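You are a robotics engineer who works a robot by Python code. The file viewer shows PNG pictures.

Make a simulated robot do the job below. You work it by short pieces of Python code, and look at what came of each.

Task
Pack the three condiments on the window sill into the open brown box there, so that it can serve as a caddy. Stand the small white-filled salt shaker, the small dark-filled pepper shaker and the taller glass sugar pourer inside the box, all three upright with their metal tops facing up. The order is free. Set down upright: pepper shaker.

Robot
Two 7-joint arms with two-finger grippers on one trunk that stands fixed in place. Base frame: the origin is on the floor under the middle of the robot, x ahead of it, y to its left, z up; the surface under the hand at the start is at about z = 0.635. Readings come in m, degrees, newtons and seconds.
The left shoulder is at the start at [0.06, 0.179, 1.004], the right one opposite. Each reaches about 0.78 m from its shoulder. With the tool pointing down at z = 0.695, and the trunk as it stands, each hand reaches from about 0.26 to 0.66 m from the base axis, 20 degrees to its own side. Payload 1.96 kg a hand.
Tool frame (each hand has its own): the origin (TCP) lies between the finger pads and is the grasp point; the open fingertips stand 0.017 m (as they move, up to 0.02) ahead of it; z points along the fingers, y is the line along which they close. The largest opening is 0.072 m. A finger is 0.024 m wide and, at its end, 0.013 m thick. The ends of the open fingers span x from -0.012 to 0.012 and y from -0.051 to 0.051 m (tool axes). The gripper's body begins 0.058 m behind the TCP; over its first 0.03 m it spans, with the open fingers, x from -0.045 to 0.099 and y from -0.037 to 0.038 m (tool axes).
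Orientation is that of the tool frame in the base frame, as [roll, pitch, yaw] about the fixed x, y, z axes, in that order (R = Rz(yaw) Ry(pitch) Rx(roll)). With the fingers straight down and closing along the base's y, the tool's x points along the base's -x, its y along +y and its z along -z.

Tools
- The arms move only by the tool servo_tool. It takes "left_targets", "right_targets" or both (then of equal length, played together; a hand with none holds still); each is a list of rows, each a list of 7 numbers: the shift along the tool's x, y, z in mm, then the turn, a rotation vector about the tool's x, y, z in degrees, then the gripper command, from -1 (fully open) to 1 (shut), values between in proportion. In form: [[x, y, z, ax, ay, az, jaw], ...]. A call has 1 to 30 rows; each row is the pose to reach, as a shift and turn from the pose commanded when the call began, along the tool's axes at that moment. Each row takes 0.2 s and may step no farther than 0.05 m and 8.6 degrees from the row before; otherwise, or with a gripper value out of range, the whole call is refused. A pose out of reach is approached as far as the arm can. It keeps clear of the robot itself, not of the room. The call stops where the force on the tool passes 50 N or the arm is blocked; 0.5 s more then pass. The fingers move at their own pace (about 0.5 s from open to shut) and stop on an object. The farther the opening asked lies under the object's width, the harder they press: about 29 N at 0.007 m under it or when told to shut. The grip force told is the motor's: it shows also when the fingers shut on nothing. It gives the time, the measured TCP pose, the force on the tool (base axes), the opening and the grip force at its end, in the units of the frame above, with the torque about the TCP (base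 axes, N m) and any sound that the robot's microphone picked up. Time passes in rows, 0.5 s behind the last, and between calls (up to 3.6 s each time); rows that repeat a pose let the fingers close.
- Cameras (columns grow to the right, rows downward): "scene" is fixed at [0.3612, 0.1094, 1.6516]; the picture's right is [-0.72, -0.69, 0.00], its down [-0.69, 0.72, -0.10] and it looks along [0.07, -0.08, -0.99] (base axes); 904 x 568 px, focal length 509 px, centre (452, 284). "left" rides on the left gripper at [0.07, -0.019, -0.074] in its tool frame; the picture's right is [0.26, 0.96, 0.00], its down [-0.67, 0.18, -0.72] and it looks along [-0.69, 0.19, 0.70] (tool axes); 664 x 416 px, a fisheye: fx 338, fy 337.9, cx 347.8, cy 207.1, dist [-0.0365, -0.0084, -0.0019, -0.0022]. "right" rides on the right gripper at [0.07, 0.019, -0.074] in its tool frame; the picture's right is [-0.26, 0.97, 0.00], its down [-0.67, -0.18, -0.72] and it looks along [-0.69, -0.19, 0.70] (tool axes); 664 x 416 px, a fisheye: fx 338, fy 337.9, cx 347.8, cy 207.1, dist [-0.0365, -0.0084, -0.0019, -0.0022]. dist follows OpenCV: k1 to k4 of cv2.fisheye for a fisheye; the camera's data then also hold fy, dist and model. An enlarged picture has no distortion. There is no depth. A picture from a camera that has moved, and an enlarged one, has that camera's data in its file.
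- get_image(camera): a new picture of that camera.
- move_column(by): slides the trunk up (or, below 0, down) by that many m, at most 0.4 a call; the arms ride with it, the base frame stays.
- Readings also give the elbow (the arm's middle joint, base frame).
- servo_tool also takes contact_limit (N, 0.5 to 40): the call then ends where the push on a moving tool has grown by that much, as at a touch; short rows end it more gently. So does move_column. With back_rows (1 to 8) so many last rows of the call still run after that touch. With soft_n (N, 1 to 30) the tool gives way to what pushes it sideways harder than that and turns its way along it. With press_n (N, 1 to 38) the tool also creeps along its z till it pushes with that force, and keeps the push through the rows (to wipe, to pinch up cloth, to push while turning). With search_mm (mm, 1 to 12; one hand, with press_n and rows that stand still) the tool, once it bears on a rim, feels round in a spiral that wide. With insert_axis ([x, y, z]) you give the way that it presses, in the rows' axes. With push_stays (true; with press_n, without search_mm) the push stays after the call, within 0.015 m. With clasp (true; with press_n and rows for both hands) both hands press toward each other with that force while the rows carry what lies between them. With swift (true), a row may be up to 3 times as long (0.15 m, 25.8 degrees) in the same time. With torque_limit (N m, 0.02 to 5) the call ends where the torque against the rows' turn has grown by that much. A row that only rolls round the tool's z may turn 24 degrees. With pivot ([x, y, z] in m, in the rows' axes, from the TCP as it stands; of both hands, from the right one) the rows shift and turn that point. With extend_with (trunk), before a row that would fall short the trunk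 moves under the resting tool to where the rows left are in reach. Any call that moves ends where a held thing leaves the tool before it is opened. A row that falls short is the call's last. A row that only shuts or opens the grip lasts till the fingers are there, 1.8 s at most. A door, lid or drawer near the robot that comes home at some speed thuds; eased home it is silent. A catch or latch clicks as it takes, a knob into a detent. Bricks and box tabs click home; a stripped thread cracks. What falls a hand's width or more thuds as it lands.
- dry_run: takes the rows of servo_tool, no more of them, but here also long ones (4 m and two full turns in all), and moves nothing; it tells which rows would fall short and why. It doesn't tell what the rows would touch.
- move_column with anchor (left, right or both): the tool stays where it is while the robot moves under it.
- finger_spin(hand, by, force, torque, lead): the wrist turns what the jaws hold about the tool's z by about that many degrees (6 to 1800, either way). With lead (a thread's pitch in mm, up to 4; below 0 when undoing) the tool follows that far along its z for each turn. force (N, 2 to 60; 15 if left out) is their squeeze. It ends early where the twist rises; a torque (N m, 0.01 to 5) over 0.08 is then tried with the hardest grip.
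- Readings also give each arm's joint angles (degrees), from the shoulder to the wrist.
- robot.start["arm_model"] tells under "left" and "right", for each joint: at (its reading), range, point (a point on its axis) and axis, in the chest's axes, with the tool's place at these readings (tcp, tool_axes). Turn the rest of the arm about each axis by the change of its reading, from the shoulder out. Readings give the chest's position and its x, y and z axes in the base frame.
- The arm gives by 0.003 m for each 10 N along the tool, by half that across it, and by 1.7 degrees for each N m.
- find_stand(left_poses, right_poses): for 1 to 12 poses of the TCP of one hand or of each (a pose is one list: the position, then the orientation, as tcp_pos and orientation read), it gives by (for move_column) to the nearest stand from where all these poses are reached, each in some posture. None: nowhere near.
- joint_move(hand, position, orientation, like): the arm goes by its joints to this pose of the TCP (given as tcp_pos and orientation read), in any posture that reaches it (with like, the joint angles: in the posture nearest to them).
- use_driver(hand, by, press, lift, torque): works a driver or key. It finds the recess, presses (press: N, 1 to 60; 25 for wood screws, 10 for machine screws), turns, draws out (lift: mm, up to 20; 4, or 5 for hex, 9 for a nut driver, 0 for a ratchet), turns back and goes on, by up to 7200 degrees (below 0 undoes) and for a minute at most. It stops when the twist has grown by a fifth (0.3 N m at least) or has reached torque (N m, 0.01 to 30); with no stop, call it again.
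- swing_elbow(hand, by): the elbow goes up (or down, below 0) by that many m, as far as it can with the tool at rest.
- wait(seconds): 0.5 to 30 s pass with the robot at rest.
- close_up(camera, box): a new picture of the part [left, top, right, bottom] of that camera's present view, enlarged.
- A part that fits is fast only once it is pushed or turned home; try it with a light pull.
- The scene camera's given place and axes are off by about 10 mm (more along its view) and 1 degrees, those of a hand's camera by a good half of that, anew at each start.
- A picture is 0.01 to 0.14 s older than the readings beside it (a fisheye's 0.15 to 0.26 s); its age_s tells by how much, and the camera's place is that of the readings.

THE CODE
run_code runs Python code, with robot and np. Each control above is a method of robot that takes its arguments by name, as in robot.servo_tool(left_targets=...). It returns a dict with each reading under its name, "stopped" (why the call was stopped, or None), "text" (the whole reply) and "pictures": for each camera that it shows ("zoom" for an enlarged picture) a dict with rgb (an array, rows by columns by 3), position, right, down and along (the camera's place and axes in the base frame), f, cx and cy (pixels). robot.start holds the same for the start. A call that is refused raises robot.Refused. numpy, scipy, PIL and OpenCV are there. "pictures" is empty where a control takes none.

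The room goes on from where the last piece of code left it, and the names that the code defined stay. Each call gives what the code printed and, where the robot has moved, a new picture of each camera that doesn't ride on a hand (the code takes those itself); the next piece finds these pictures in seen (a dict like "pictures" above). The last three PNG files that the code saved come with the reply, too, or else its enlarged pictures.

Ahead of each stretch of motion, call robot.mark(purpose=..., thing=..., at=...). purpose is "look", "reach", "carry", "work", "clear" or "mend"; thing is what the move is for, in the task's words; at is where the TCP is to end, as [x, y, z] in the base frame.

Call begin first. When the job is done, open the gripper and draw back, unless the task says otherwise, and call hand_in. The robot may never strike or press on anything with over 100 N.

Request:
begin()

```text
The code runs in /workdir/runs/start0.
time: 0.0
left_tcp_pos: [0.322, 0.3521, 0.9166]
left_orientation: [-180.0, -0.1, -179.9]
left_contact_force: [0.8, -0.2, 0.3]
left_ft_torque: [-0.02, 0.0, 0.0]
left_width: 0.0718
left_grasp_force: 0.0
left_joint angles: [30.7, 2.2, -3.0, 125.9, 0.2, 51.9, -33.8]
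left_elbow: [0.0999, 0.2018, 1.2723]
right_tcp_pos: [0.4868, -0.0019, 0.8629]
right_orientation: [-179.9, -0.1, 179.9]
right_contact_force: [0.0, 0.0, 0.6]
right_ft_torque: [0.0, 0.0, 0.01]
right_width: 0.072
right_grasp_force: 0.2
right_joint angles: [-24.3, 35.4, -2.6, 89.7, 1.8, 55.0, 21.2]
right_elbow: [0.2282, -0.1031, 1.2034]
trunk travel left (down, up): [-0.549, 0.441]
chest position: [0.0016, 0.0005, 1.0033]
chest axes: [[1.0, 0.0, -0.0015], [0.0, 1.0, -0.0009], [0.0015, 0.0009, 1.0]]
at 0 s; pictures: scene
```

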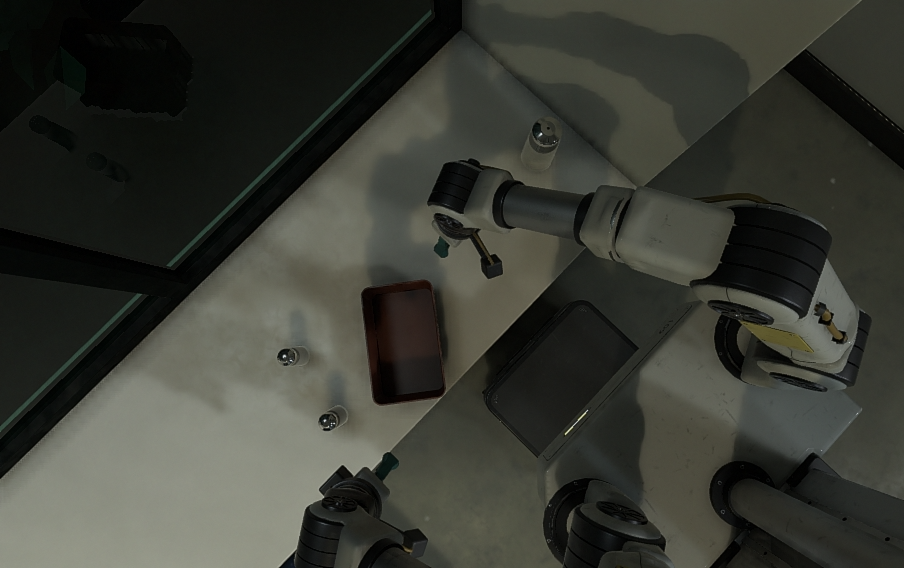

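```python
from PIL import Image
import json
print(robot.start.keys())
p=robot.start['pictures']['scene']
print({k:v for k,v in p.items() if k!='rgb'})
print(robot.start['arm_model'])
def save(p,name,gain=1.0):
    a=np.clip(p['rgb'].astype(float)*gain,0,255).astype(np.uint8)
    Image.fromarray(a).save(name)
z=robot.close_up(camera='scene',box=[255,260,475,450]); print(z['text'])
z0=z['pictures']['zoom'];save(z0,'a.png',1.5)
l=robot.get_image(camera='left');print(l['text']);L0=l['pictures']['left'];save(L0,'b.png')
r=robot.get_image(camera='right');R0=r['pictures']['right'];save(R0,'c.png')
print({k:v for k,v in L0.items() if k!='rgb'})
print({k:v for k,v in z0.items() if k!='rgb'})
```

```text
dict_keys(['stopped', 'text', 'time', 'left_tcp_pos', 'left_orientation', 'left_contact_force', 'left_ft_torque', 'left_width', 'left_grasp_force', 'left_joint angles', 'left_elbow', 'right_tcp_pos', 'right_orientation', 'right_contact_force', 'right_ft_torque', 'right_width', 'right_grasp_force', 'right_joint angles', 'right_elbow', 'trunk travel left (down, up)', 'chest position', 'chest axes', 'pictures', 'arm_model'])
{'position': array([0.3612, 0.1094, 1.6516]), 'right': array([-0.7228, -0.6911,  0.    ]), 'down': array([-0.6873,  0.7188, -0.1047]), 'along': array([ 0.0724, -0.0757, -0.9945]), 'f': 509.0, 'cx': 452.0, 'cy': 284.0, 'age_s': 0.019}
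{'left': {'at': [30.71, 2.18, -2.98, 125.9, 0.16, 51.88, -33.78], 'range': [[-129.0, 129.0], [-18.0, 155.0], [-147.0, 147.0], [2.0, 147.0], [-164.0, 164.0], [-115.0, 55.0], [-172.0, 172.0]], 'point': [[0.0586, 0.1777, -0.0994], [0.0584, 0.1776, 0.0006], [0.061, 0.1791, 0.0816], [0.0956, 0.2018, 0.2691], [0.179, 0.2575, 0.2347], [0.3185, 0.3507, 0.1038], [0.3186, 0.3508, 0.0338]], 'axis': [[-0.0015, -0.0009, 1.0], [-0.5107, 0.8597, 0.0], [-0.0312, -0.0185, -0.9993], [-0.5547, 0.832, 0.0019], [-0.6552, -0.4382, 0.6153], [-0.5561, 0.8311, -0.0003], [-0.0022, -0.0011, 1.0]], 'slides': [False, False, False, False, False, False, False], 'tcp': [0.3189, 0.351, -0.0842], 'tool_axes': [[-1.0, -0.0001, -0.0022], [-0.0001, 1.0, 0.0011], [0.0022, 0.0011, -1.0]]}, 'right': {'at': [-24.34, 35.37, -2.57, 89.68, 1.8, 54.95, 21.21], 'range': [[-129.0, 129.0], [-18.0, 155.0], [-147.0, 147.0], [2.0, 147.0], [-164.0, 164.0], [-115.0, 55.0], [-172.0, 172.0]], 'point': [[0.0586, -0.1794, -0.0997], [0.0584, -0.1795, 0.0003], [0.1011, -0.1602, 0.0664], [0.2268, -0.105, 0.2008], [0.3214, -0.0672, 0.1718], [0.4842, -0.004, 0.0499], [0.4843, -0.0039, -0.0201]], 'axis': [[0.0015, 0.0009, -1.0], [-0.4122, 0.9111, 0.0002], [0.5261, 0.2379, 0.8164], [-0.3784, 0.9253, -0.0257], [0.7645, 0.2968, -0.5723], [-0.3619, 0.9322, 0.0], [0.0022, 0.0009, -1.0]], 'slides': [False, False, False, False, False, False, False], 'tcp': [0.4846, -0.0038, -0.1381], 'tool_axes': [[-1.0, -0.0002, -0.0022], [-0.0002, 1.0, 0.0009], [0.0022, 0.0009, -1.0]]}}
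2.99 times; it has an f, cx and cy of its own
taken
{'position': array([0.2508, 0.3346, 0.991 ]), 'right': array([-0.2619,  0.965 , -0.0012]), 'down': array([0.675 , 0.1841, 0.7145]), 'along': array([ 0.6897,  0.1863, -0.6997]), 'f': 338.0, 'cx': 347.8, 'cy': 207.1, 'fy': 337.9, 'dist': array([-0.0365, -0.0084, -0.0019, -0.0022]), 'model': 'fisheye', 'age_s': 0.225}
{'position': array([0.3612, 0.1094, 1.6516]), 'right': array([-0.7228, -0.6911,  0.    ]), 'down': array([-0.6873,  0.7188, -0.1047]), 'along': array([ 0.0724, -0.0757, -0.9945]), 'f': 1521.6, 'cx': 712.1, 'cy': 71.7, 'age_s': 0.019}
at 0 s; pictures: a.png, b.png, c.png
```

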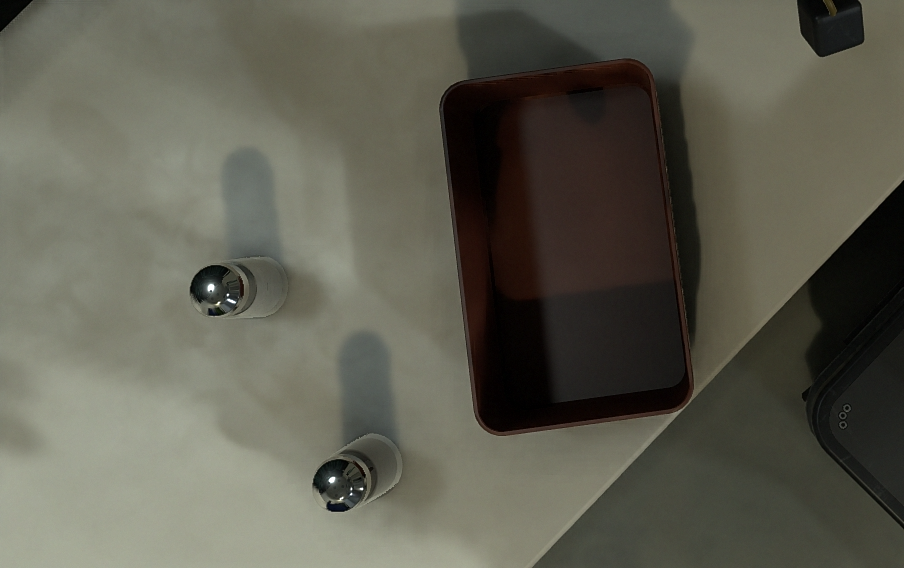

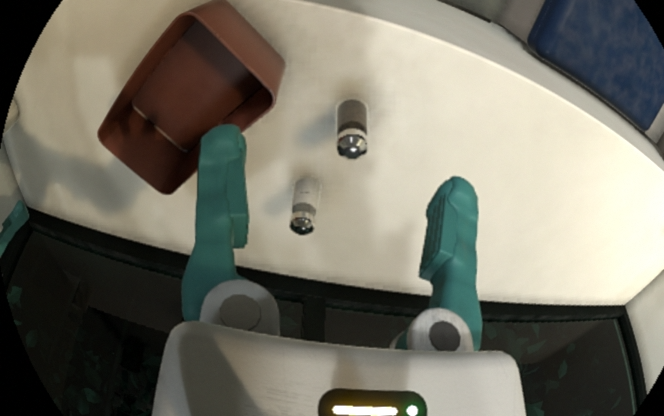

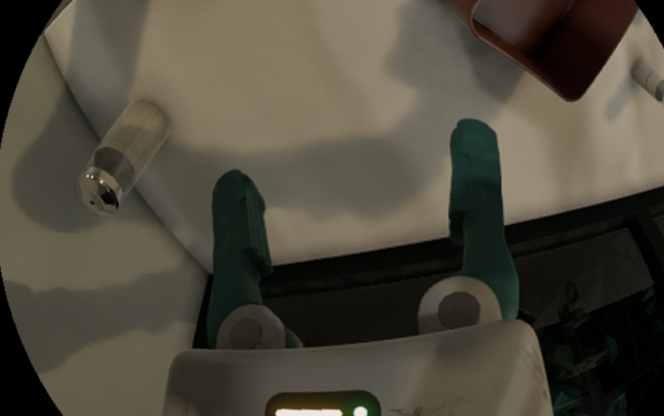

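```python
def zoom(cam,box,name,gain=1.0):
    z=robot.close_up(camera=cam,box=box);p=z['pictures']['zoom'];save(p,name,gain);print(name,p['rgb'].shape,{k:v for k,v in p.items() if k!='rgb'});return p
zs=zoom('scene',[255,335,395,440],'a.png',1.5)
zl=zoom('left',[250,85,410,245],'b.png')
zb=zoom('left',[85,0,300,205],'c.png',1.2)
```

```text
a.png (568, 904, 3) {'position': array([0.3612, 0.1094, 1.6516]), 'right': array([-0.7228, -0.6911,  0.    ]), 'down': array([-0.6873,  0.7188, -0.1047]), 'along': array([ 0.0724, -0.0757, -0.9945]), 'f': 2753.3, 'cx': 1139.0, 'cy': -275.9, 'age_s': 0.019}
b.png (664, 664, 3) {'position': array([0.2508, 0.3346, 0.991 ]), 'right': array([-0.2619,  0.965 , -0.0012]), 'down': array([0.675 , 0.1841, 0.7145]), 'along': array([ 0.6897,  0.1863, -0.6997]), 'f': 1299.2, 'cx': 409.0, 'cy': 511.7, 'age_s': 0.225}
c.png (664, 664, 3) {'position': array([0.2508, 0.3346, 0.991 ]), 'right': array([-0.2619,  0.965 , -0.0012]), 'down': array([0.675 , 0.1841, 0.7145]), 'along': array([ 0.6897,  0.1863, -0.6997]), 'f': 543.0, 'cx': 741.2, 'cy': 625.7, 'age_s': 0.225}
at 0 s; pictures: a.png, b.png, c.png
```

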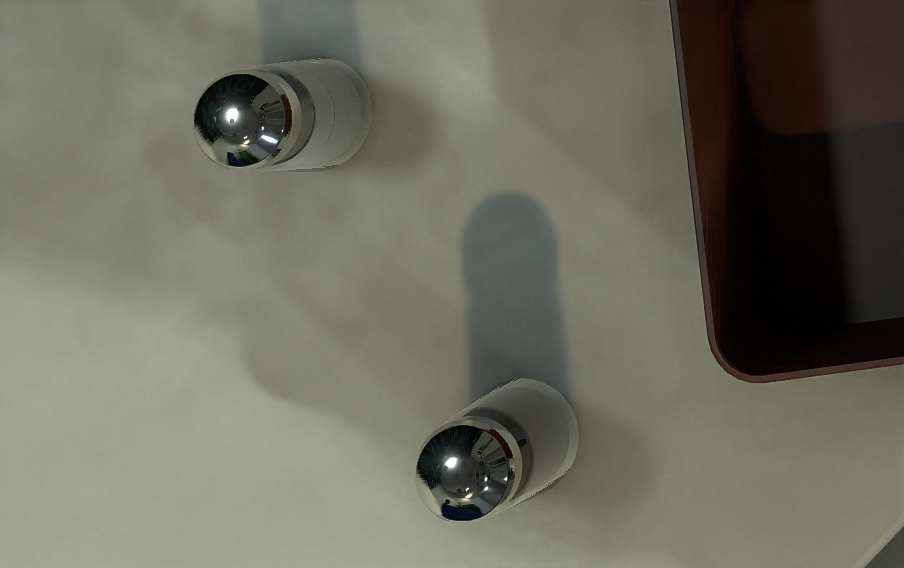

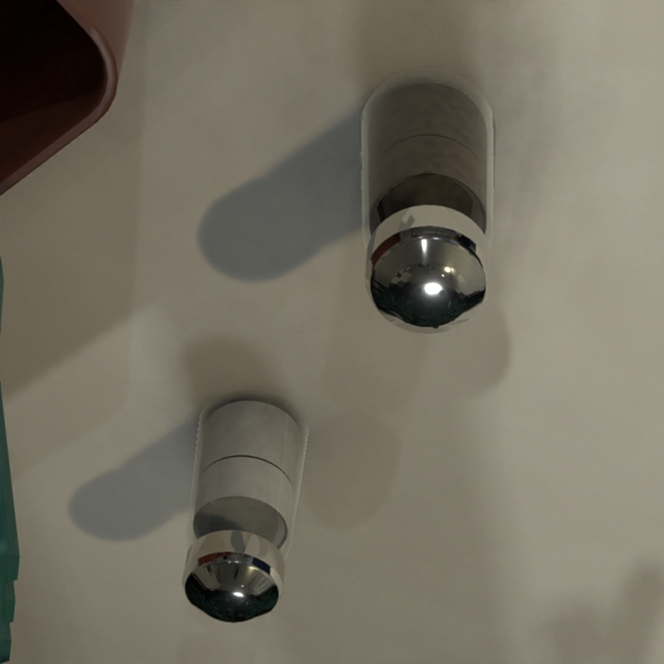

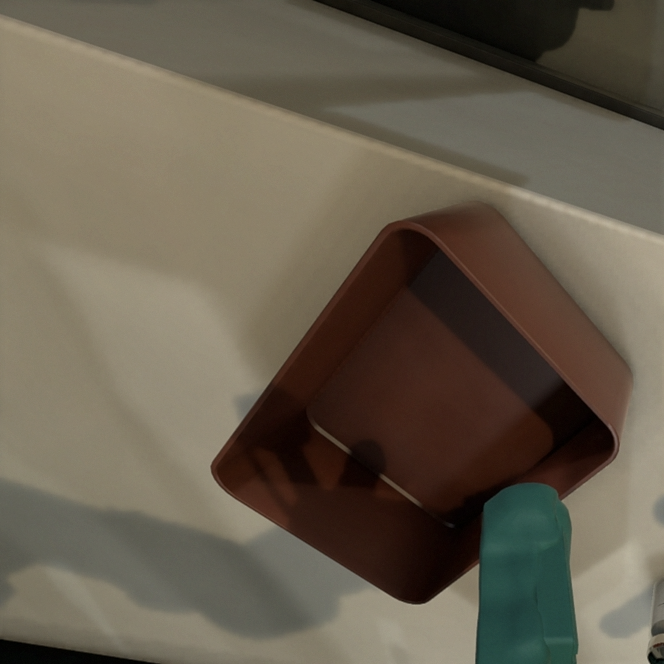

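```python
zp=zoom('scene',[470,95,630,195],'a.png',1.8)
zr=zoom('right',[50,80,210,230],'b.png',1.5)
zrb=zoom('right',[430,0,664,130],'c.png',1.8)
```

```text
a.png (568, 904, 3) {'position': array([0.3612, 0.1094, 1.6516]), 'right': array([-0.7228, -0.6911,  0.    ]), 'down': array([-0.6873,  0.7188, -0.1047]), 'along': array([ 0.0724, -0.0757, -0.9945]), 'f': 2875.7, 'cx': -101.7, 'cy': 1069.3, 'age_s': 0.019}
b.png (664, 664, 3) {'position': array([0.4158, 0.0168, 0.9383]), 'right': array([ 2.619e-01,  9.651e-01, -5.000e-04]), 'down': array([ 0.6738, -0.1825,  0.7161]), 'along': array([ 0.691 , -0.1879, -0.6981]), 'f': 648.4, 'cx': 946.3, 'cy': 501.3, 'age_s': 0.194}
c.png (664, 664, 3) {'position': array([0.4158, 0.0168, 0.9383]), 'right': array([ 2.619e-01,  9.651e-01, -5.000e-04]), 'down': array([ 0.6738, -0.1825,  0.7161]), 'along': array([ 0.691 , -0.1879, -0.6981]), 'f': 348.3, 'cx': -83.1, 'cy': 746.8, 'age_s': 0.194}
at 0 s; pictures: a.png, b.png, c.png
```

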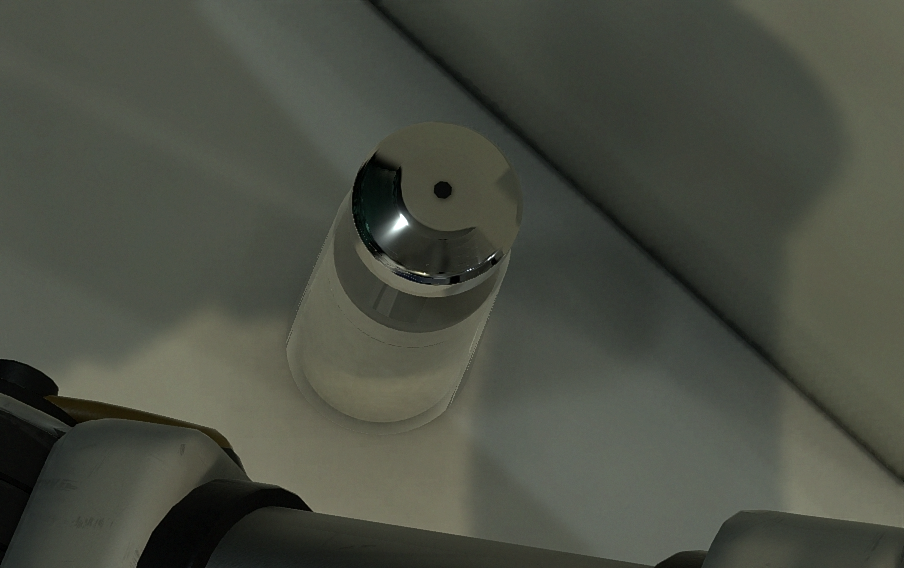

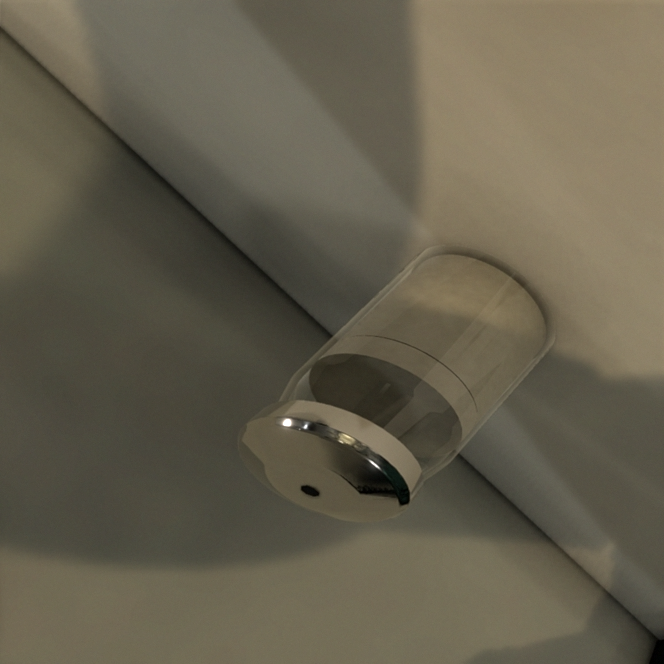

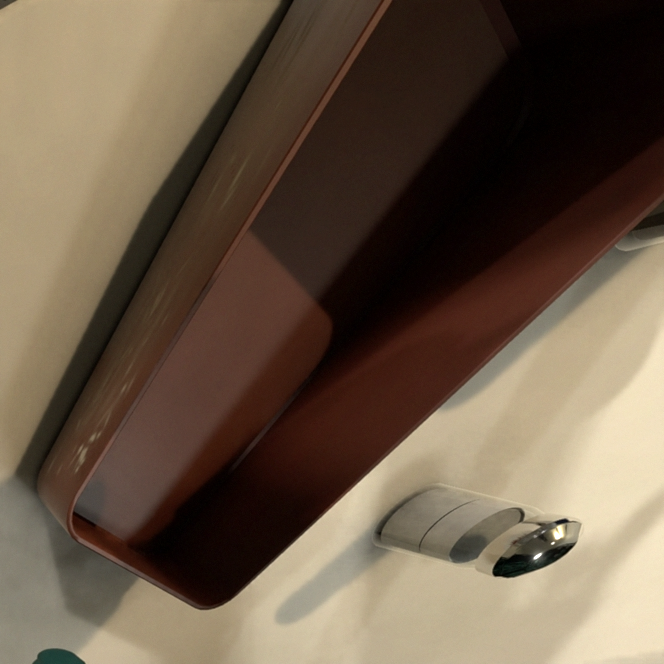

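```python
import cv2
from scipy.spatial.transform import Rotation as Rot
def ray(p,u,v):
    if p.get('model')=='fisheye':
        K=np.array([[p['f'],0,p['cx']],[0,p['fy'],p['cy']],[0,0,1]])
        x,y=cv2.fisheye.undistortPoints(np.array([[[u,v]]],float),K,np.array(p['dist']))[0,0]
    else: x,y=(u-p['cx'])/p['f'],(v-p['cy'])/p['f']
    d=p['along']+x*p['right']+y*p['down']
    return np.array(p['position']),d/np.linalg.norm(d)
def onz(p,u,v,z):
    o,d=ray(p,u,v);return o+d*(z-o[2])/d[2]
def tri(*obs):
    A=np.zeros((3,3));b=np.zeros(3);rs=[ray(*o) for o in obs]
    for o,d in rs:
        M=np.eye(3)-np.outer(d,d);A+=M;b+=M@o
    X=np.linalg.solve(A,b)
    return X.round(4),[round(float(np.linalg.norm(np.cross(X-o,d))),4) for o,d in rs]
def proj(p,X):
    X=np.atleast_2d(X)-p['position'];c=np.stack([X@p['right'],X@p['down'],X@p['along']],1)
    if p.get('model')=='fisheye':
        r=np.hypot(c[:,0],c[:,1]);th=np.arctan2(r,c[:,2]);k=p['dist']
        td=th*(1+k[0]*th**2+k[1]*th**4+k[2]*th**6+k[3]*th**8)
        return np.stack([p['cx']+p['f']*td*c[:,0]/r,p['cy']+p['fy']*td*c[:,1]/r],1)
    return np.stack([p['cx']+p['f']*c[:,0]/c[:,2],p['cy']+p['f']*c[:,1]/c[:,2]],1)
np.set_printoptions(precision=4,suppress=True)
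print('sugar top',tri((zp,443,189),(zr,310,490)))
print('pepper top',tri((zs,459,472),(zl,428,290)))
print('salt top',tri((zs,235,120),(zl,231,598)))
print('salt top',tri((zs,235,120),(zl,231,598),(zrb,543,555)))
print('sugar base',onz(zp,371,349,.635),'pepper base',onz(zs,523,434,.635),onz(zl,428,136,.635),'salt base',onz(zs,316,114,.635),onz(zl,254,437,.635))
# box rim corners
print('c near',tri((z0,688,404),(zb,402,222)))
print('c left',tri((z0,484,430),(zb,619,448)))
print('c far',tri((z0,446,88),(zb,415,603),(zrb,210,608)))
print('c right',tri((z0,648,64),(zb,212,470),(zrb,72,532)))
```

```text
sugar top (array([ 0.5114, -0.2829,  0.7539]), [0.0152, 0.0152])
pepper top (array([0.4194, 0.3762, 0.7442]), [0.0091, 0.0091])
salt top (array([0.5559, 0.3518, 0.729 ]), [0.0096, 0.0096])
salt top (array([0.567 , 0.352 , 0.7181]), [0.0124, 0.0108, 0.0087])
sugar base [ 0.4932 -0.2784  0.635 ] pepper base [0.4178 0.3724 0.635 ] [0.4435 0.3924 0.635 ] salt base [0.5537 0.3437 0.635 ] [0.5787 0.3637 0.635 ]
c near (array([0.3145, 0.2031, 0.7189]), [0.0167, 0.0167])
c left (array([0.3846, 0.2983, 0.7405]), [0.014, 0.014])
c far (array([0.5525, 0.1713, 0.7176]), [0.0168, 0.0139, 0.0063])
c right (array([0.4773, 0.0774, 0.7187]), [0.0222, 0.0115, 0.0146])
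at 0 s; pictures: none, as the robot has not moved
```

```python
zf1=zoom('scene',[305,435,445,565],'a.png',2.0)
zf2=zoom('scene',[405,190,535,290],'b.png',2.0)
zbx=zoom('scene',[340,270,470,415],'c.png',2.2)
```

```text
a.png (568, 904, 3) {'position': array([0.3612, 0.1094, 1.6516]), 'right': array([-0.7228, -0.6911,  0.    ]), 'down': array([-0.6873,  0.7188, -0.1047]), 'along': array([ 0.0724, -0.0757, -0.9945]), 'f': 2223.8, 'cx': 788.4, 'cy': -659.8, 'age_s': 0.019}
b.png (568, 904, 3) {'position': array([0.3612, 0.1094, 1.6516]), 'right': array([-0.7228, -0.6911,  0.    ]), 'down': array([-0.6873,  0.7188, -0.1047]), 'along': array([ 0.0724, -0.0757, -0.9945]), 'f': 2891.0, 'cx': 349.8, 'cy': 533.9, 'age_s': 0.019}
c.png (568, 904, 3) {'position': array([0.3612, 0.1094, 1.6516]), 'right': array([-0.7228, -0.6911,  0.    ]), 'down': array([-0.6873,  0.7188, -0.1047]), 'along': array([ 0.0724, -0.0757, -0.9945]), 'f': 1993.8, 'cx': 636.1, 'cy': 54.8, 'age_s': 0.019}
at 0 s; pictures: a.png, b.png, c.png
```

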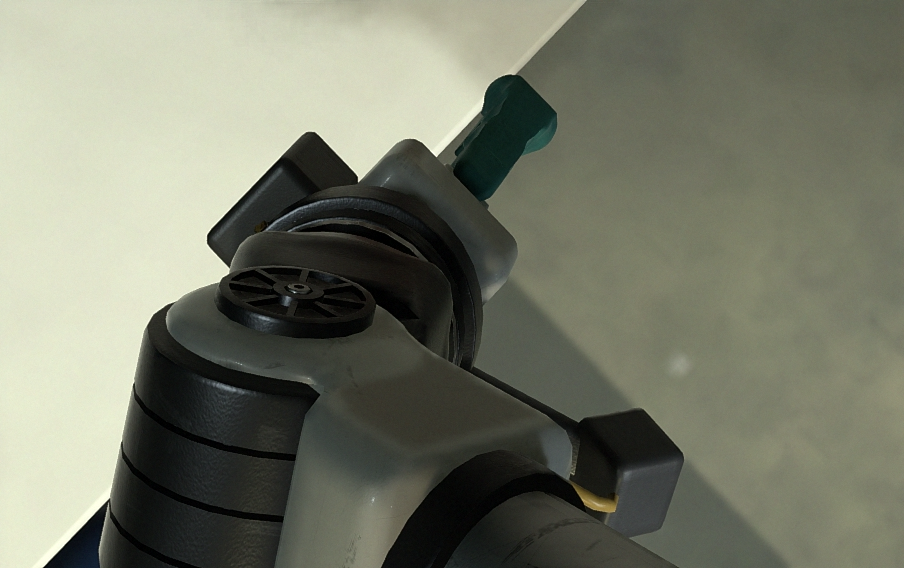

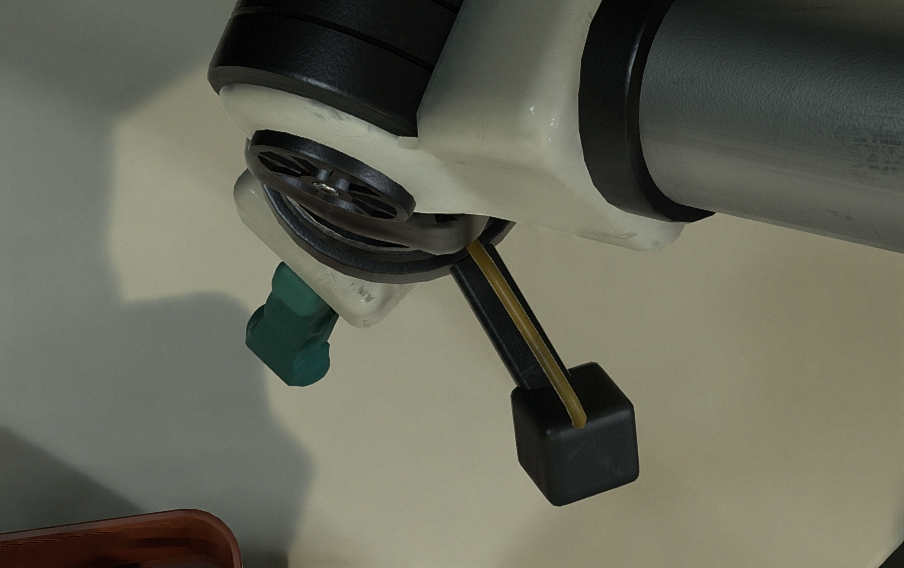

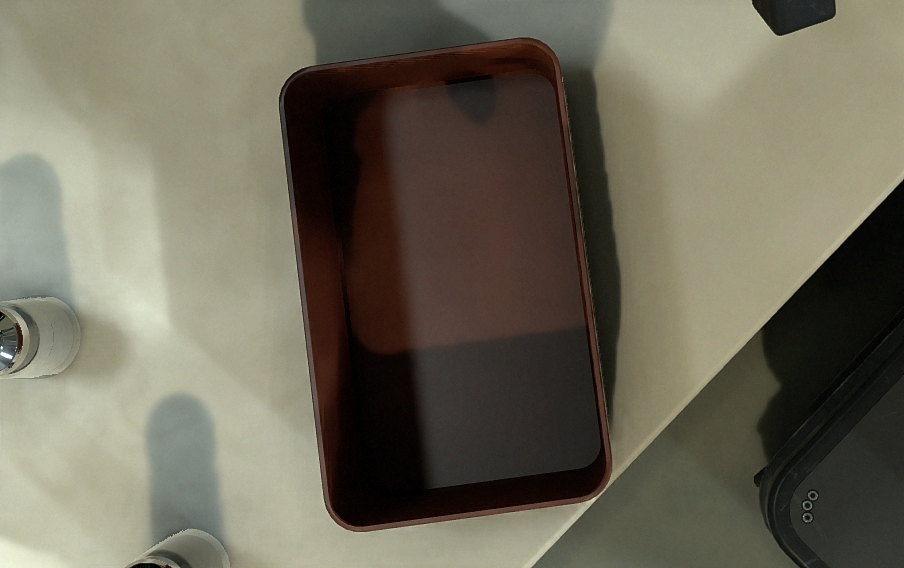

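```python
S=robot.start
def Rof(o): return Rot.from_euler('xyz',o,degrees=True).as_matrix()
def draw(p,pts,name,gain=1.5,lines=()):
    a=np.clip(p['rgb'].astype(float)*gain,0,255).astype(np.uint8).copy()
    if len(pts):
      for u,v in proj(p,np.array(pts)): cv2.circle(a,(int(round(u)),int(round(v))),3,(255,0,0),-1)
    for L in lines:
        q=proj(p,np.array(L));cv2.polylines(a,[np.round(q*16).astype(np.int32)],False,(0,255,0),1,cv2.LINE_AA,4)
    Image.fromarray(a).save(name)
chest=np.array(S['chest position']);CA=np.array(S['chest axes']).T
hub={}
for h,p,n in (('left',zf1,'a.png'),('right',zf2,'b.png')):
    T=np.array(S[h+'_tcp_pos']);R=Rof(S[h+'_orientation'])
    s=-1 if h=='left' else 1
    pts=[T+R@np.array(x) for x in ([.012,s*.051,.017],[-.012,s*.051,.017],[.07,s*.019,-.074])]
    m=S['arm_model'][h]
    off=T-(chest+CA@np.array(m['tcp']));print(off)
    P=chest+CA@np.array(m['point'][5])+off;ax=CA@np.array(m['axis'][5]);hub[h]=(P,ax)
    draw(p,pts+[P],n,2,[[P-.06*ax,P+.06*ax]])
pts=[]
T=np.array(S['left_tcp_pos']);R=Rof(S['left_orientation'])
draw(L0,[T+R@np.array([x,y,.017]) for x in(-.012,.012) for y in(-.051,-.036,.036,.051)],'c.png',1)
```

```text
[ 0.0016  0.0007 -0.0017]
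[ 0.0008  0.0015 -0.0016]
at 0 s; pictures: a.png, b.png, c.png
```

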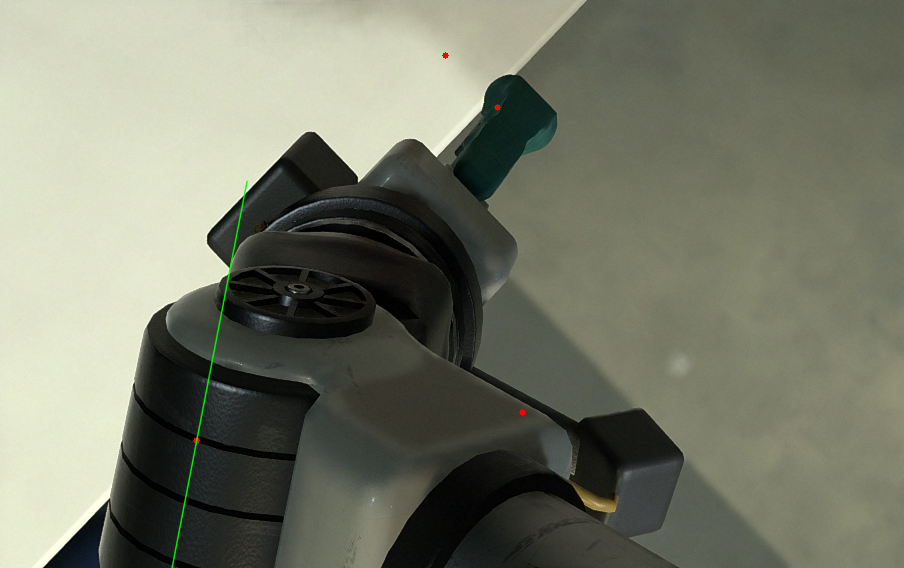

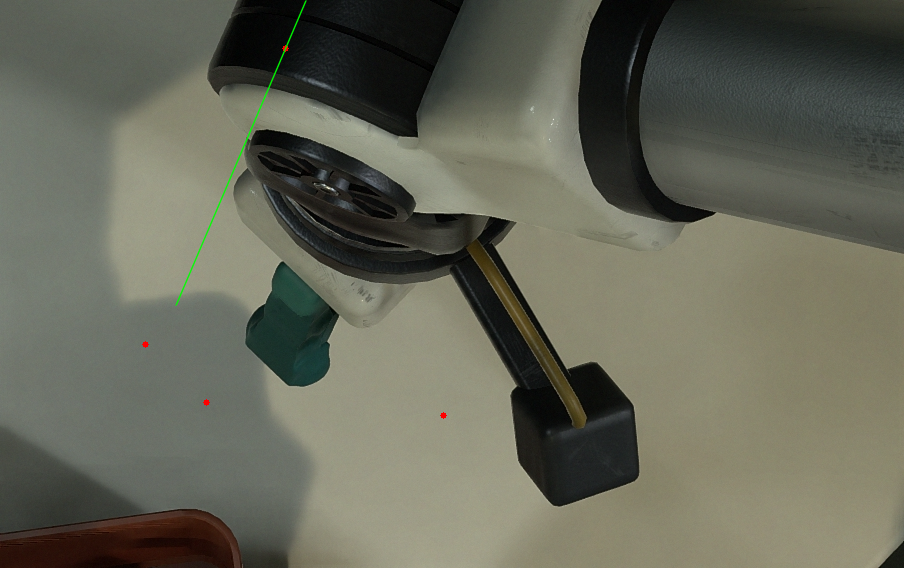

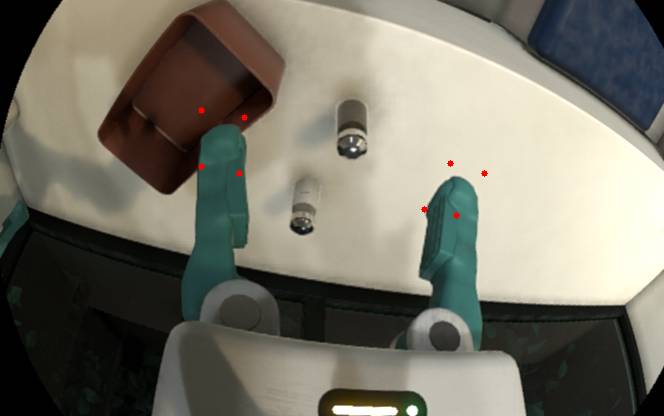

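```python
from scipy.optimize import least_squares
def corr(p,c):
    q=dict(p);M=np.stack([p['right'],p['down'],p['along']],1)
    M2=M@Rot.from_rotvec(c[3:6]).as_matrix()
    q['position']=p['position']+M@c[:3];q['right'],q['down'],q['along']=M2.T
    return q
obs={ # name: list of (cam,pic,u,v,sigma_rad)
'sugar':[('s',zp,443,189,.001),('r',zr,310,490,.002)],
'pepper':[('s',zs,459,472,.002),('l',zl,428,292,.005)],
'salt':[('s',zs,233,120,.002),('l',zl,231,600,.005),('r',zrb,543,555,.006)],
'cnear':[('s',zbx,604,494,.002),('l',zb,400,221,.008)],
'cleft':[('s',zbx,337,523,.002),('l',zb,619,448,.008)],
'cfar':[('s',zbx,286,79,.002),('l',zb,415,603,.008),('r',zrb,210,608,.008)],
'cright':[('s',zbx,550,46,.002),('l',zb,212,470,.008),('r',zrb,72,532,.008)],
}
bases={'sugar':[('s',zp,371,350,.002)],'pepper':[('s',zs,523,434,.0015),('l',zl,428,136,.005)],'salt':[('s',zs,316,114,.0015),('l',zl,254,437,.005)]}
names=list(obs)
def res(x,show=False):
    C={'s':x[0:6],'l':x[6:12],'r':x[12:18]};d,yf,zf,k,zt=x[18:23];X=x[23:].reshape(-1,3)
    r=[]
    r+=list(C['s']/np.array([.008,.008,.015,.015,.015,.015]))
    for c in 'lr': r+=list(C[c]/np.array([.003,.003,.005,.008,.008,.008]))
    r+=[(d-.04)/.01,(yf-.048)/.003,(zf-.015)/.004,(k-.015)/.01,(zt-.635)/.004]
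    def add(c,p,u,v,s,P,n=''):
        q=corr(p,C[c]);o,dd=ray(q,u,v);e=np.cross((P-o)/np.linalg.norm(P-o),dd)/s;r.extend(e)
        if show:print(n,c,np.linalg.norm(e).round(2),round(np.linalg.norm(e)*s*np.linalg.norm(P-o)*1000,1),'mm')
    add('s',zf1,297,288,.003,hub['left'][0]-d*hub['left'][1],'hubl')
    add('s',zf2,324,188,.003,hub['right'][0]+d*hub['right'][1],'hubr')
    for h,p,s,f,cb in(('left',zf1,-1,(536,94),(630,472)),('right',zf2,1,(268,365),(575,435))):
        T=np.array(S[h+'_tcp_pos']);R=Rof(S[h+'_orientation'])
        add('s',p,*f,.002,T+R@np.array([0,s*yf,zf]),'fing')
        add('s',p,*cb,.005,T+R@(np.array([.07,s*.019,-.074])-k*np.array([-.69,-s*.19,.7])),'cube')
    for i,n in enumerate(names):
        for o in obs[n]: add(*o,X[i],n)
        for o in bases.get(n,[]): add(*o,np.array([X[i,0],X[i,1],zt]),n+'base')
    r.append((X[1,2]-X[2,2])/.003)
    r+=list((X[3:7,2]-X[3:7,2].mean())/.001)
    return np.array(r)
x0=np.r_[np.zeros(18),.04,.048,.015,.015,.635,np.array([tri(*[o[1:4] for o in obs[n]])[0] for n in names]).ravel()]
sol=least_squares(res,x0,x_scale=.01);x=sol.x;res(x,True)
sd=np.sqrt(np.diag(np.linalg.inv(sol.jac.T@sol.jac)))
for i in range(3):print(x[6*i:6*i+3],np.degrees(x[6*i+3:6*i+6]))
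print(x[18:23],sd[18:23])
for i,n in enumerate(names):print(n,x[23+3*i:26+3*i],sd[23+3*i:26+3*i])
C={'s':x[0:6],'l':x[6:12],'r':x[12:18]};PT={n:x[23+3*i:26+3*i] for i,n in enumerate(names)}
```

```text
hubl s 0.45 0.8 mm
hubr s 0.61 1.1 mm
fing s 0.51 0.8 mm
cube s 0.19 0.6 mm
fing s 0.45 0.7 mm
cube s 0.43 1.5 mm
sugar s 0.36 0.3 mm
sugar r 0.23 0.2 mm
sugarbase s 1.21 2.6 mm
pepper s 0.29 0.6 mm
pepper l 0.09 0.2 mm
pepperbase s 0.5 0.8 mm
pepperbase l 0.33 0.7 mm
salt s 0.67 1.3 mm
salt l 0.24 0.5 mm
salt r 0.58 1.5 mm
saltbase s 0.37 0.6 mm
saltbase l 0.32 0.8 mm
cnear s 0.82 1.5 mm
cnear l 1.24 3.1 mm
cleft s 0.32 0.6 mm
cleft l 0.47 1.2 mm
cfar s 0.46 0.9 mm
cfar l 0.86 3.1 mm
cfar r 1.04 2.6 mm
cright s 1.23 2.3 mm
cright l 1.62 5.7 mm
cright r 2.06 4.0 mm
[-0.0081  0.006   0.0151] [ 0.3588 -1.304   0.0181]
[ 0.0008 -0.0011 -0.0036] [ 0.1381 -0.1071 -0.2351]
[-0.0015 -0.0002 -0.006 ] [ 0.0617  0.2002 -0.1836]
[0.0375 0.05   0.0154 0.0165 0.6337] [0.0019 0.0014 0.0037 0.0034 0.0034]
sugar [ 0.5135 -0.2538  0.7722] [0.0026 0.0043 0.0046]
pepper [0.4406 0.3907 0.7146] [0.0023 0.0026 0.0038]
salt [0.5761 0.3626 0.7144] [0.0028 0.0026 0.0036]
cnear [0.3232 0.2117 0.7187] [0.0022 0.0022 0.0041]
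cleft [0.4008 0.3063 0.7185] [0.0023 0.0024 0.0041]
cfar [0.559  0.179  0.7181] [0.0027 0.0022 0.0041]
cright [0.4836 0.0846 0.7185] [0.0022 0.002  0.0041]
at 0 s; pictures: none, as the robot has not moved
```

```python
sc=corr(S['pictures']['scene'],C['s']);zpc=corr(zp,C['s'])
ZT=.634
print('wall',onz(zpc,368,0,ZT),onz(zpc,903,478,ZT),onz(sc,637,186,ZT),onz(sc,463,32,ZT))
print('window',onz(sc,190,292,ZT),onz(sc,5,475,ZT),'edge',onz(sc,400,440,ZT))
zbc=corr(zbx,C['s'])
E=[onz(zbc,u,v,.7185) for u,v in[(281,130),(322,490),(365,531),(580,503),(611,465),(563,75),(515,37),(312,66)]]
for e in E:print(e)
f1=zoom('left',[160,110,330,340],'a.png',1.3)
f2=zoom('left',[370,160,530,360],'b.png',1.3)
f3=zoom('left',[0,170,80,280],'c.png',1.5)
for z in(.80,.83,.86):
    print(robot.find_stand(left_poses=[[.576,.363,z,180,0,142],[.44,.39,z,180,0,142],[.43,.2,z,180,0,142]])['text'])
print(robot.find_stand(right_poses=[[.5135,-.254,.86,180,0,180],[.485,.16,.86,180,0,180],[.485,.16,.745,180,0,180]])['text'])
```

```text
wall [ 0.6058 -0.3479  0.634 ] [ 0.346  -0.3468  0.634 ] [ 0.3265 -0.3463  0.634 ] [ 0.8094 -0.3461  0.634 ]
window [0.826  0.4271 0.634 ] [0.8267 0.9208 0.634 ] edge [0.3214 0.3396 0.634 ]
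[0.5447 0.1976 0.7185]
[0.4155 0.3004 0.7185]
[0.3886 0.2998 0.7185]
[0.3272 0.2232 0.7185]
[0.3288 0.2013 0.7185]
[0.468  0.0888 0.7185]
[0.4965 0.0915 0.7185]
[0.5553 0.1665 0.7185]
a.png (664, 664, 3) {'position': array([0.2508, 0.3346, 0.991 ]), 'right': array([-0.2619,  0.965 , -0.0012]), 'down': array([0.675 , 0.1841, 0.7145]), 'along': array([ 0.6897,  0.1863, -0.6997]), 'f': 809.5, 'cx': 628.4, 'cy': 274.4, 'age_s': 0.225}
b.png (664, 664, 3) {'position': array([0.2508, 0.3346, 0.991 ]), 'right': array([-0.2619,  0.965 , -0.0012]), 'down': array([0.675 , 0.1841, 0.7145]), 'along': array([ 0.6897,  0.1863, -0.6997]), 'f': 920.8, 'cx': -7.3, 'cy': 145.5, 'age_s': 0.225}
c.png (664, 664, 3) {'position': array([0.2508, 0.3346, 0.991 ]), 'right': array([-0.2619,  0.965 , -0.0012]), 'down': array([0.675 , 0.1841, 0.7145]), 'along': array([ 0.6897,  0.1863, -0.6997]), 'f': 281.7, 'cx': 603.9, 'cy': 59.7, 'age_s': 0.225}
by: 0.0
by: 0.0
by: 0.0
by: 0.0
at 0 s; pictures: scene, a.png, b.png, c.png
```

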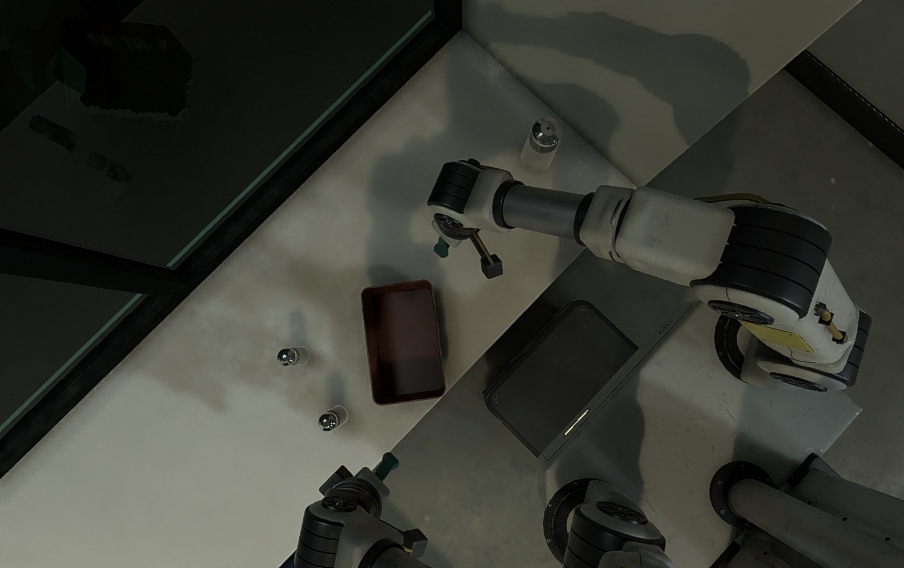

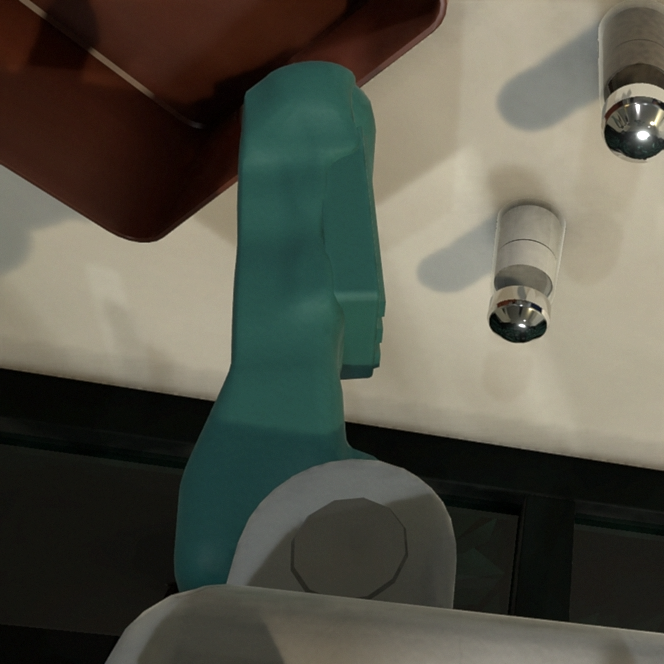

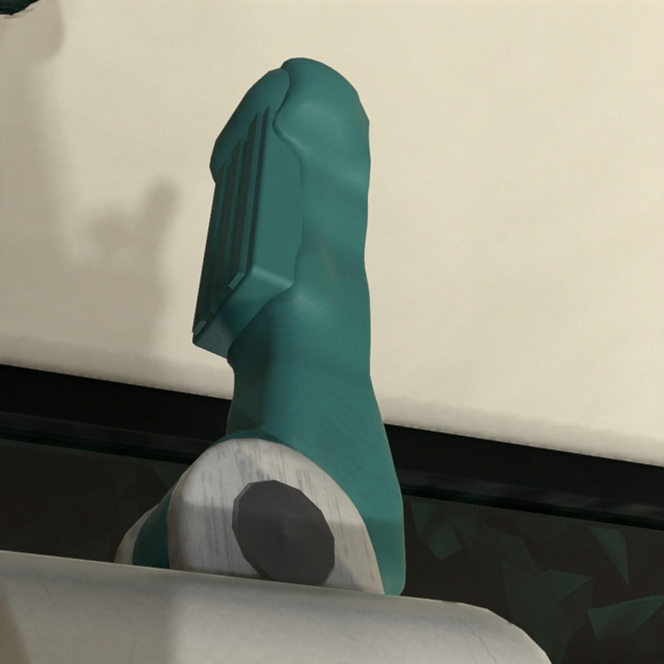

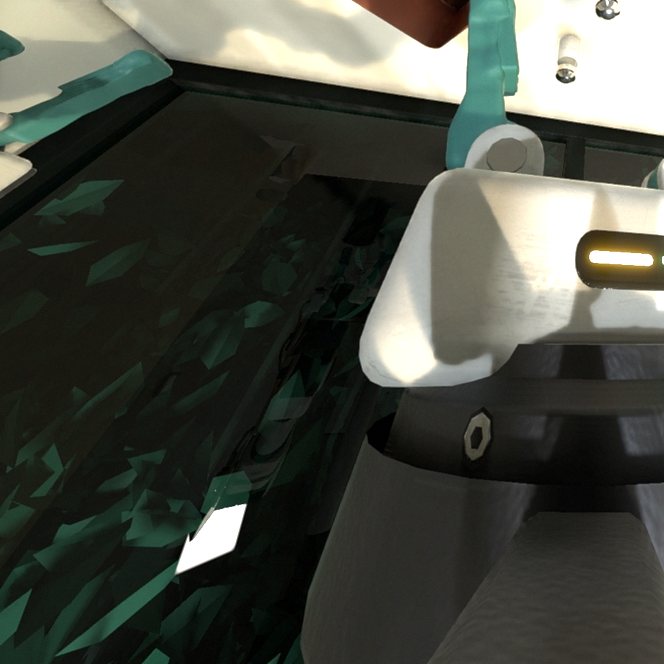

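```python
T=np.array(S['left_tcp_pos']);R=Rof(S['left_orientation'])
def tool_on_x(p,u,v,x0):
    o,d=ray(p,u,v);o=R.T@(o-T);d=R.T@d;return o+d*(x0-o[0])/d[0]
for cc in (np.zeros(6),C['l']):
  a=corr(f1,cc);b=corr(f2,cc)
  for x0 in(.005,.007,.009):
    print(x0,'pad heel near',tool_on_x(a,380,293,x0),tool_on_x(b,250,268,x0),'far',tool_on_x(a,374,377,-x0),tool_on_x(b,194,342,-x0),'pad front',tool_on_x(a,362,150,x0),tool_on_x(b,275,118,x0))
  for x0 in(.012,.016,.02):print('hub',x0,tool_on_x(a,350,550,x0),tool_on_x(b,284,533,x0))
  print('tip',tool_on_x(a,320,62,.008),tool_on_x(b,300,58,.008))
```

```text
0.005 pad heel near [ 0.005  -0.0264 -0.0168] [ 0.005   0.0275 -0.0177] far [-0.005  -0.0258 -0.0203] [-0.005   0.0253 -0.0207] pad front [ 0.005  -0.0332  0.0054] [0.005  0.036  0.0066]
0.007 pad heel near [ 0.007  -0.0261 -0.0185] [ 0.007   0.0262 -0.0194] far [-0.007  -0.0261 -0.0188] [-0.007   0.0264 -0.0193] pad front [ 0.007  -0.0327  0.003 ] [0.007  0.0344 0.0041]
0.009 pad heel near [ 0.009  -0.0259 -0.0202] [ 0.009   0.0248 -0.0211] far [-0.009  -0.0263 -0.0174] [-0.009   0.0276 -0.0179] pad front [ 0.009  -0.0323  0.0006] [0.009  0.0328 0.0017]
hub 0.012 [ 0.012  -0.0224 -0.0476] [ 0.012   0.0204 -0.0478]
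hub 0.016 [ 0.016  -0.022  -0.0494] [ 0.016   0.0178 -0.0496]
hub 0.02 [ 0.02   -0.0217 -0.0512] [ 0.02    0.0153 -0.0514]
tip [ 0.008  -0.0412  0.0172] [0.008  0.0401 0.0157]
0.005 pad heel near [ 0.005  -0.0271 -0.0154] [ 0.005   0.0297 -0.0161] far [-0.005  -0.0265 -0.0195] [-0.005   0.0271 -0.0196] pad front [ 0.005  -0.0344  0.0079] [0.005  0.0385 0.0096]
0.007 pad heel near [ 0.007  -0.0269 -0.0172] [ 0.007   0.0283 -0.0178] far [-0.007  -0.0267 -0.018 ] [-0.007   0.0282 -0.0182] pad front [ 0.007  -0.0339  0.0054] [0.007  0.0369 0.0072]
0.009 pad heel near [ 0.009  -0.0266 -0.0189] [ 0.009   0.027  -0.0195] far [-0.009  -0.0269 -0.0166] [-0.009   0.0293 -0.0168] pad front [ 0.009  -0.0335  0.003 ] [0.009  0.0353 0.0047]
hub 0.012 [ 0.012  -0.0228 -0.0477] [ 0.012   0.0225 -0.0477]
hub 0.016 [ 0.016  -0.0224 -0.0495] [ 0.016   0.0199 -0.0495]
hub 0.02 [ 0.02   -0.0221 -0.0513] [ 0.02    0.0174 -0.0513]
tip [ 0.008  -0.043   0.0205] [0.008  0.0429 0.0195]
at 0 s; pictures: none, as the robot has not moved
```

```python
def circ(c,r,z):
    t=np.linspace(0,2*np.pi,60);return np.stack([c[0]+r*np.cos(t),c[1]+r*np.sin(t),0*t+z],1)
shk=[(.020,.001),(.020,.058),(.0172,.063),(.0172,.073),(.008,.080)]
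sug=[(.029,.002),(.029,.108),(.026,.118),(.026,.129),(.003,.138)]
draw(corr(zl,C['l']),[],'a.png',1.3,[circ(PT[n],r,ZT+z) for n in('pepper','salt') for r,z in shk])
draw(corr(zr,C['r']),[],'b.png',1.8,[circ(PT['sugar'],r,ZT+z) for r,z in sug])
draw(corr(zp,C['s']),[],'c.png',1.8,[circ(PT['sugar'],r,ZT+z) for r,z in sug])
```

```text
at 0 s; pictures: a.png, b.png, c.png
```

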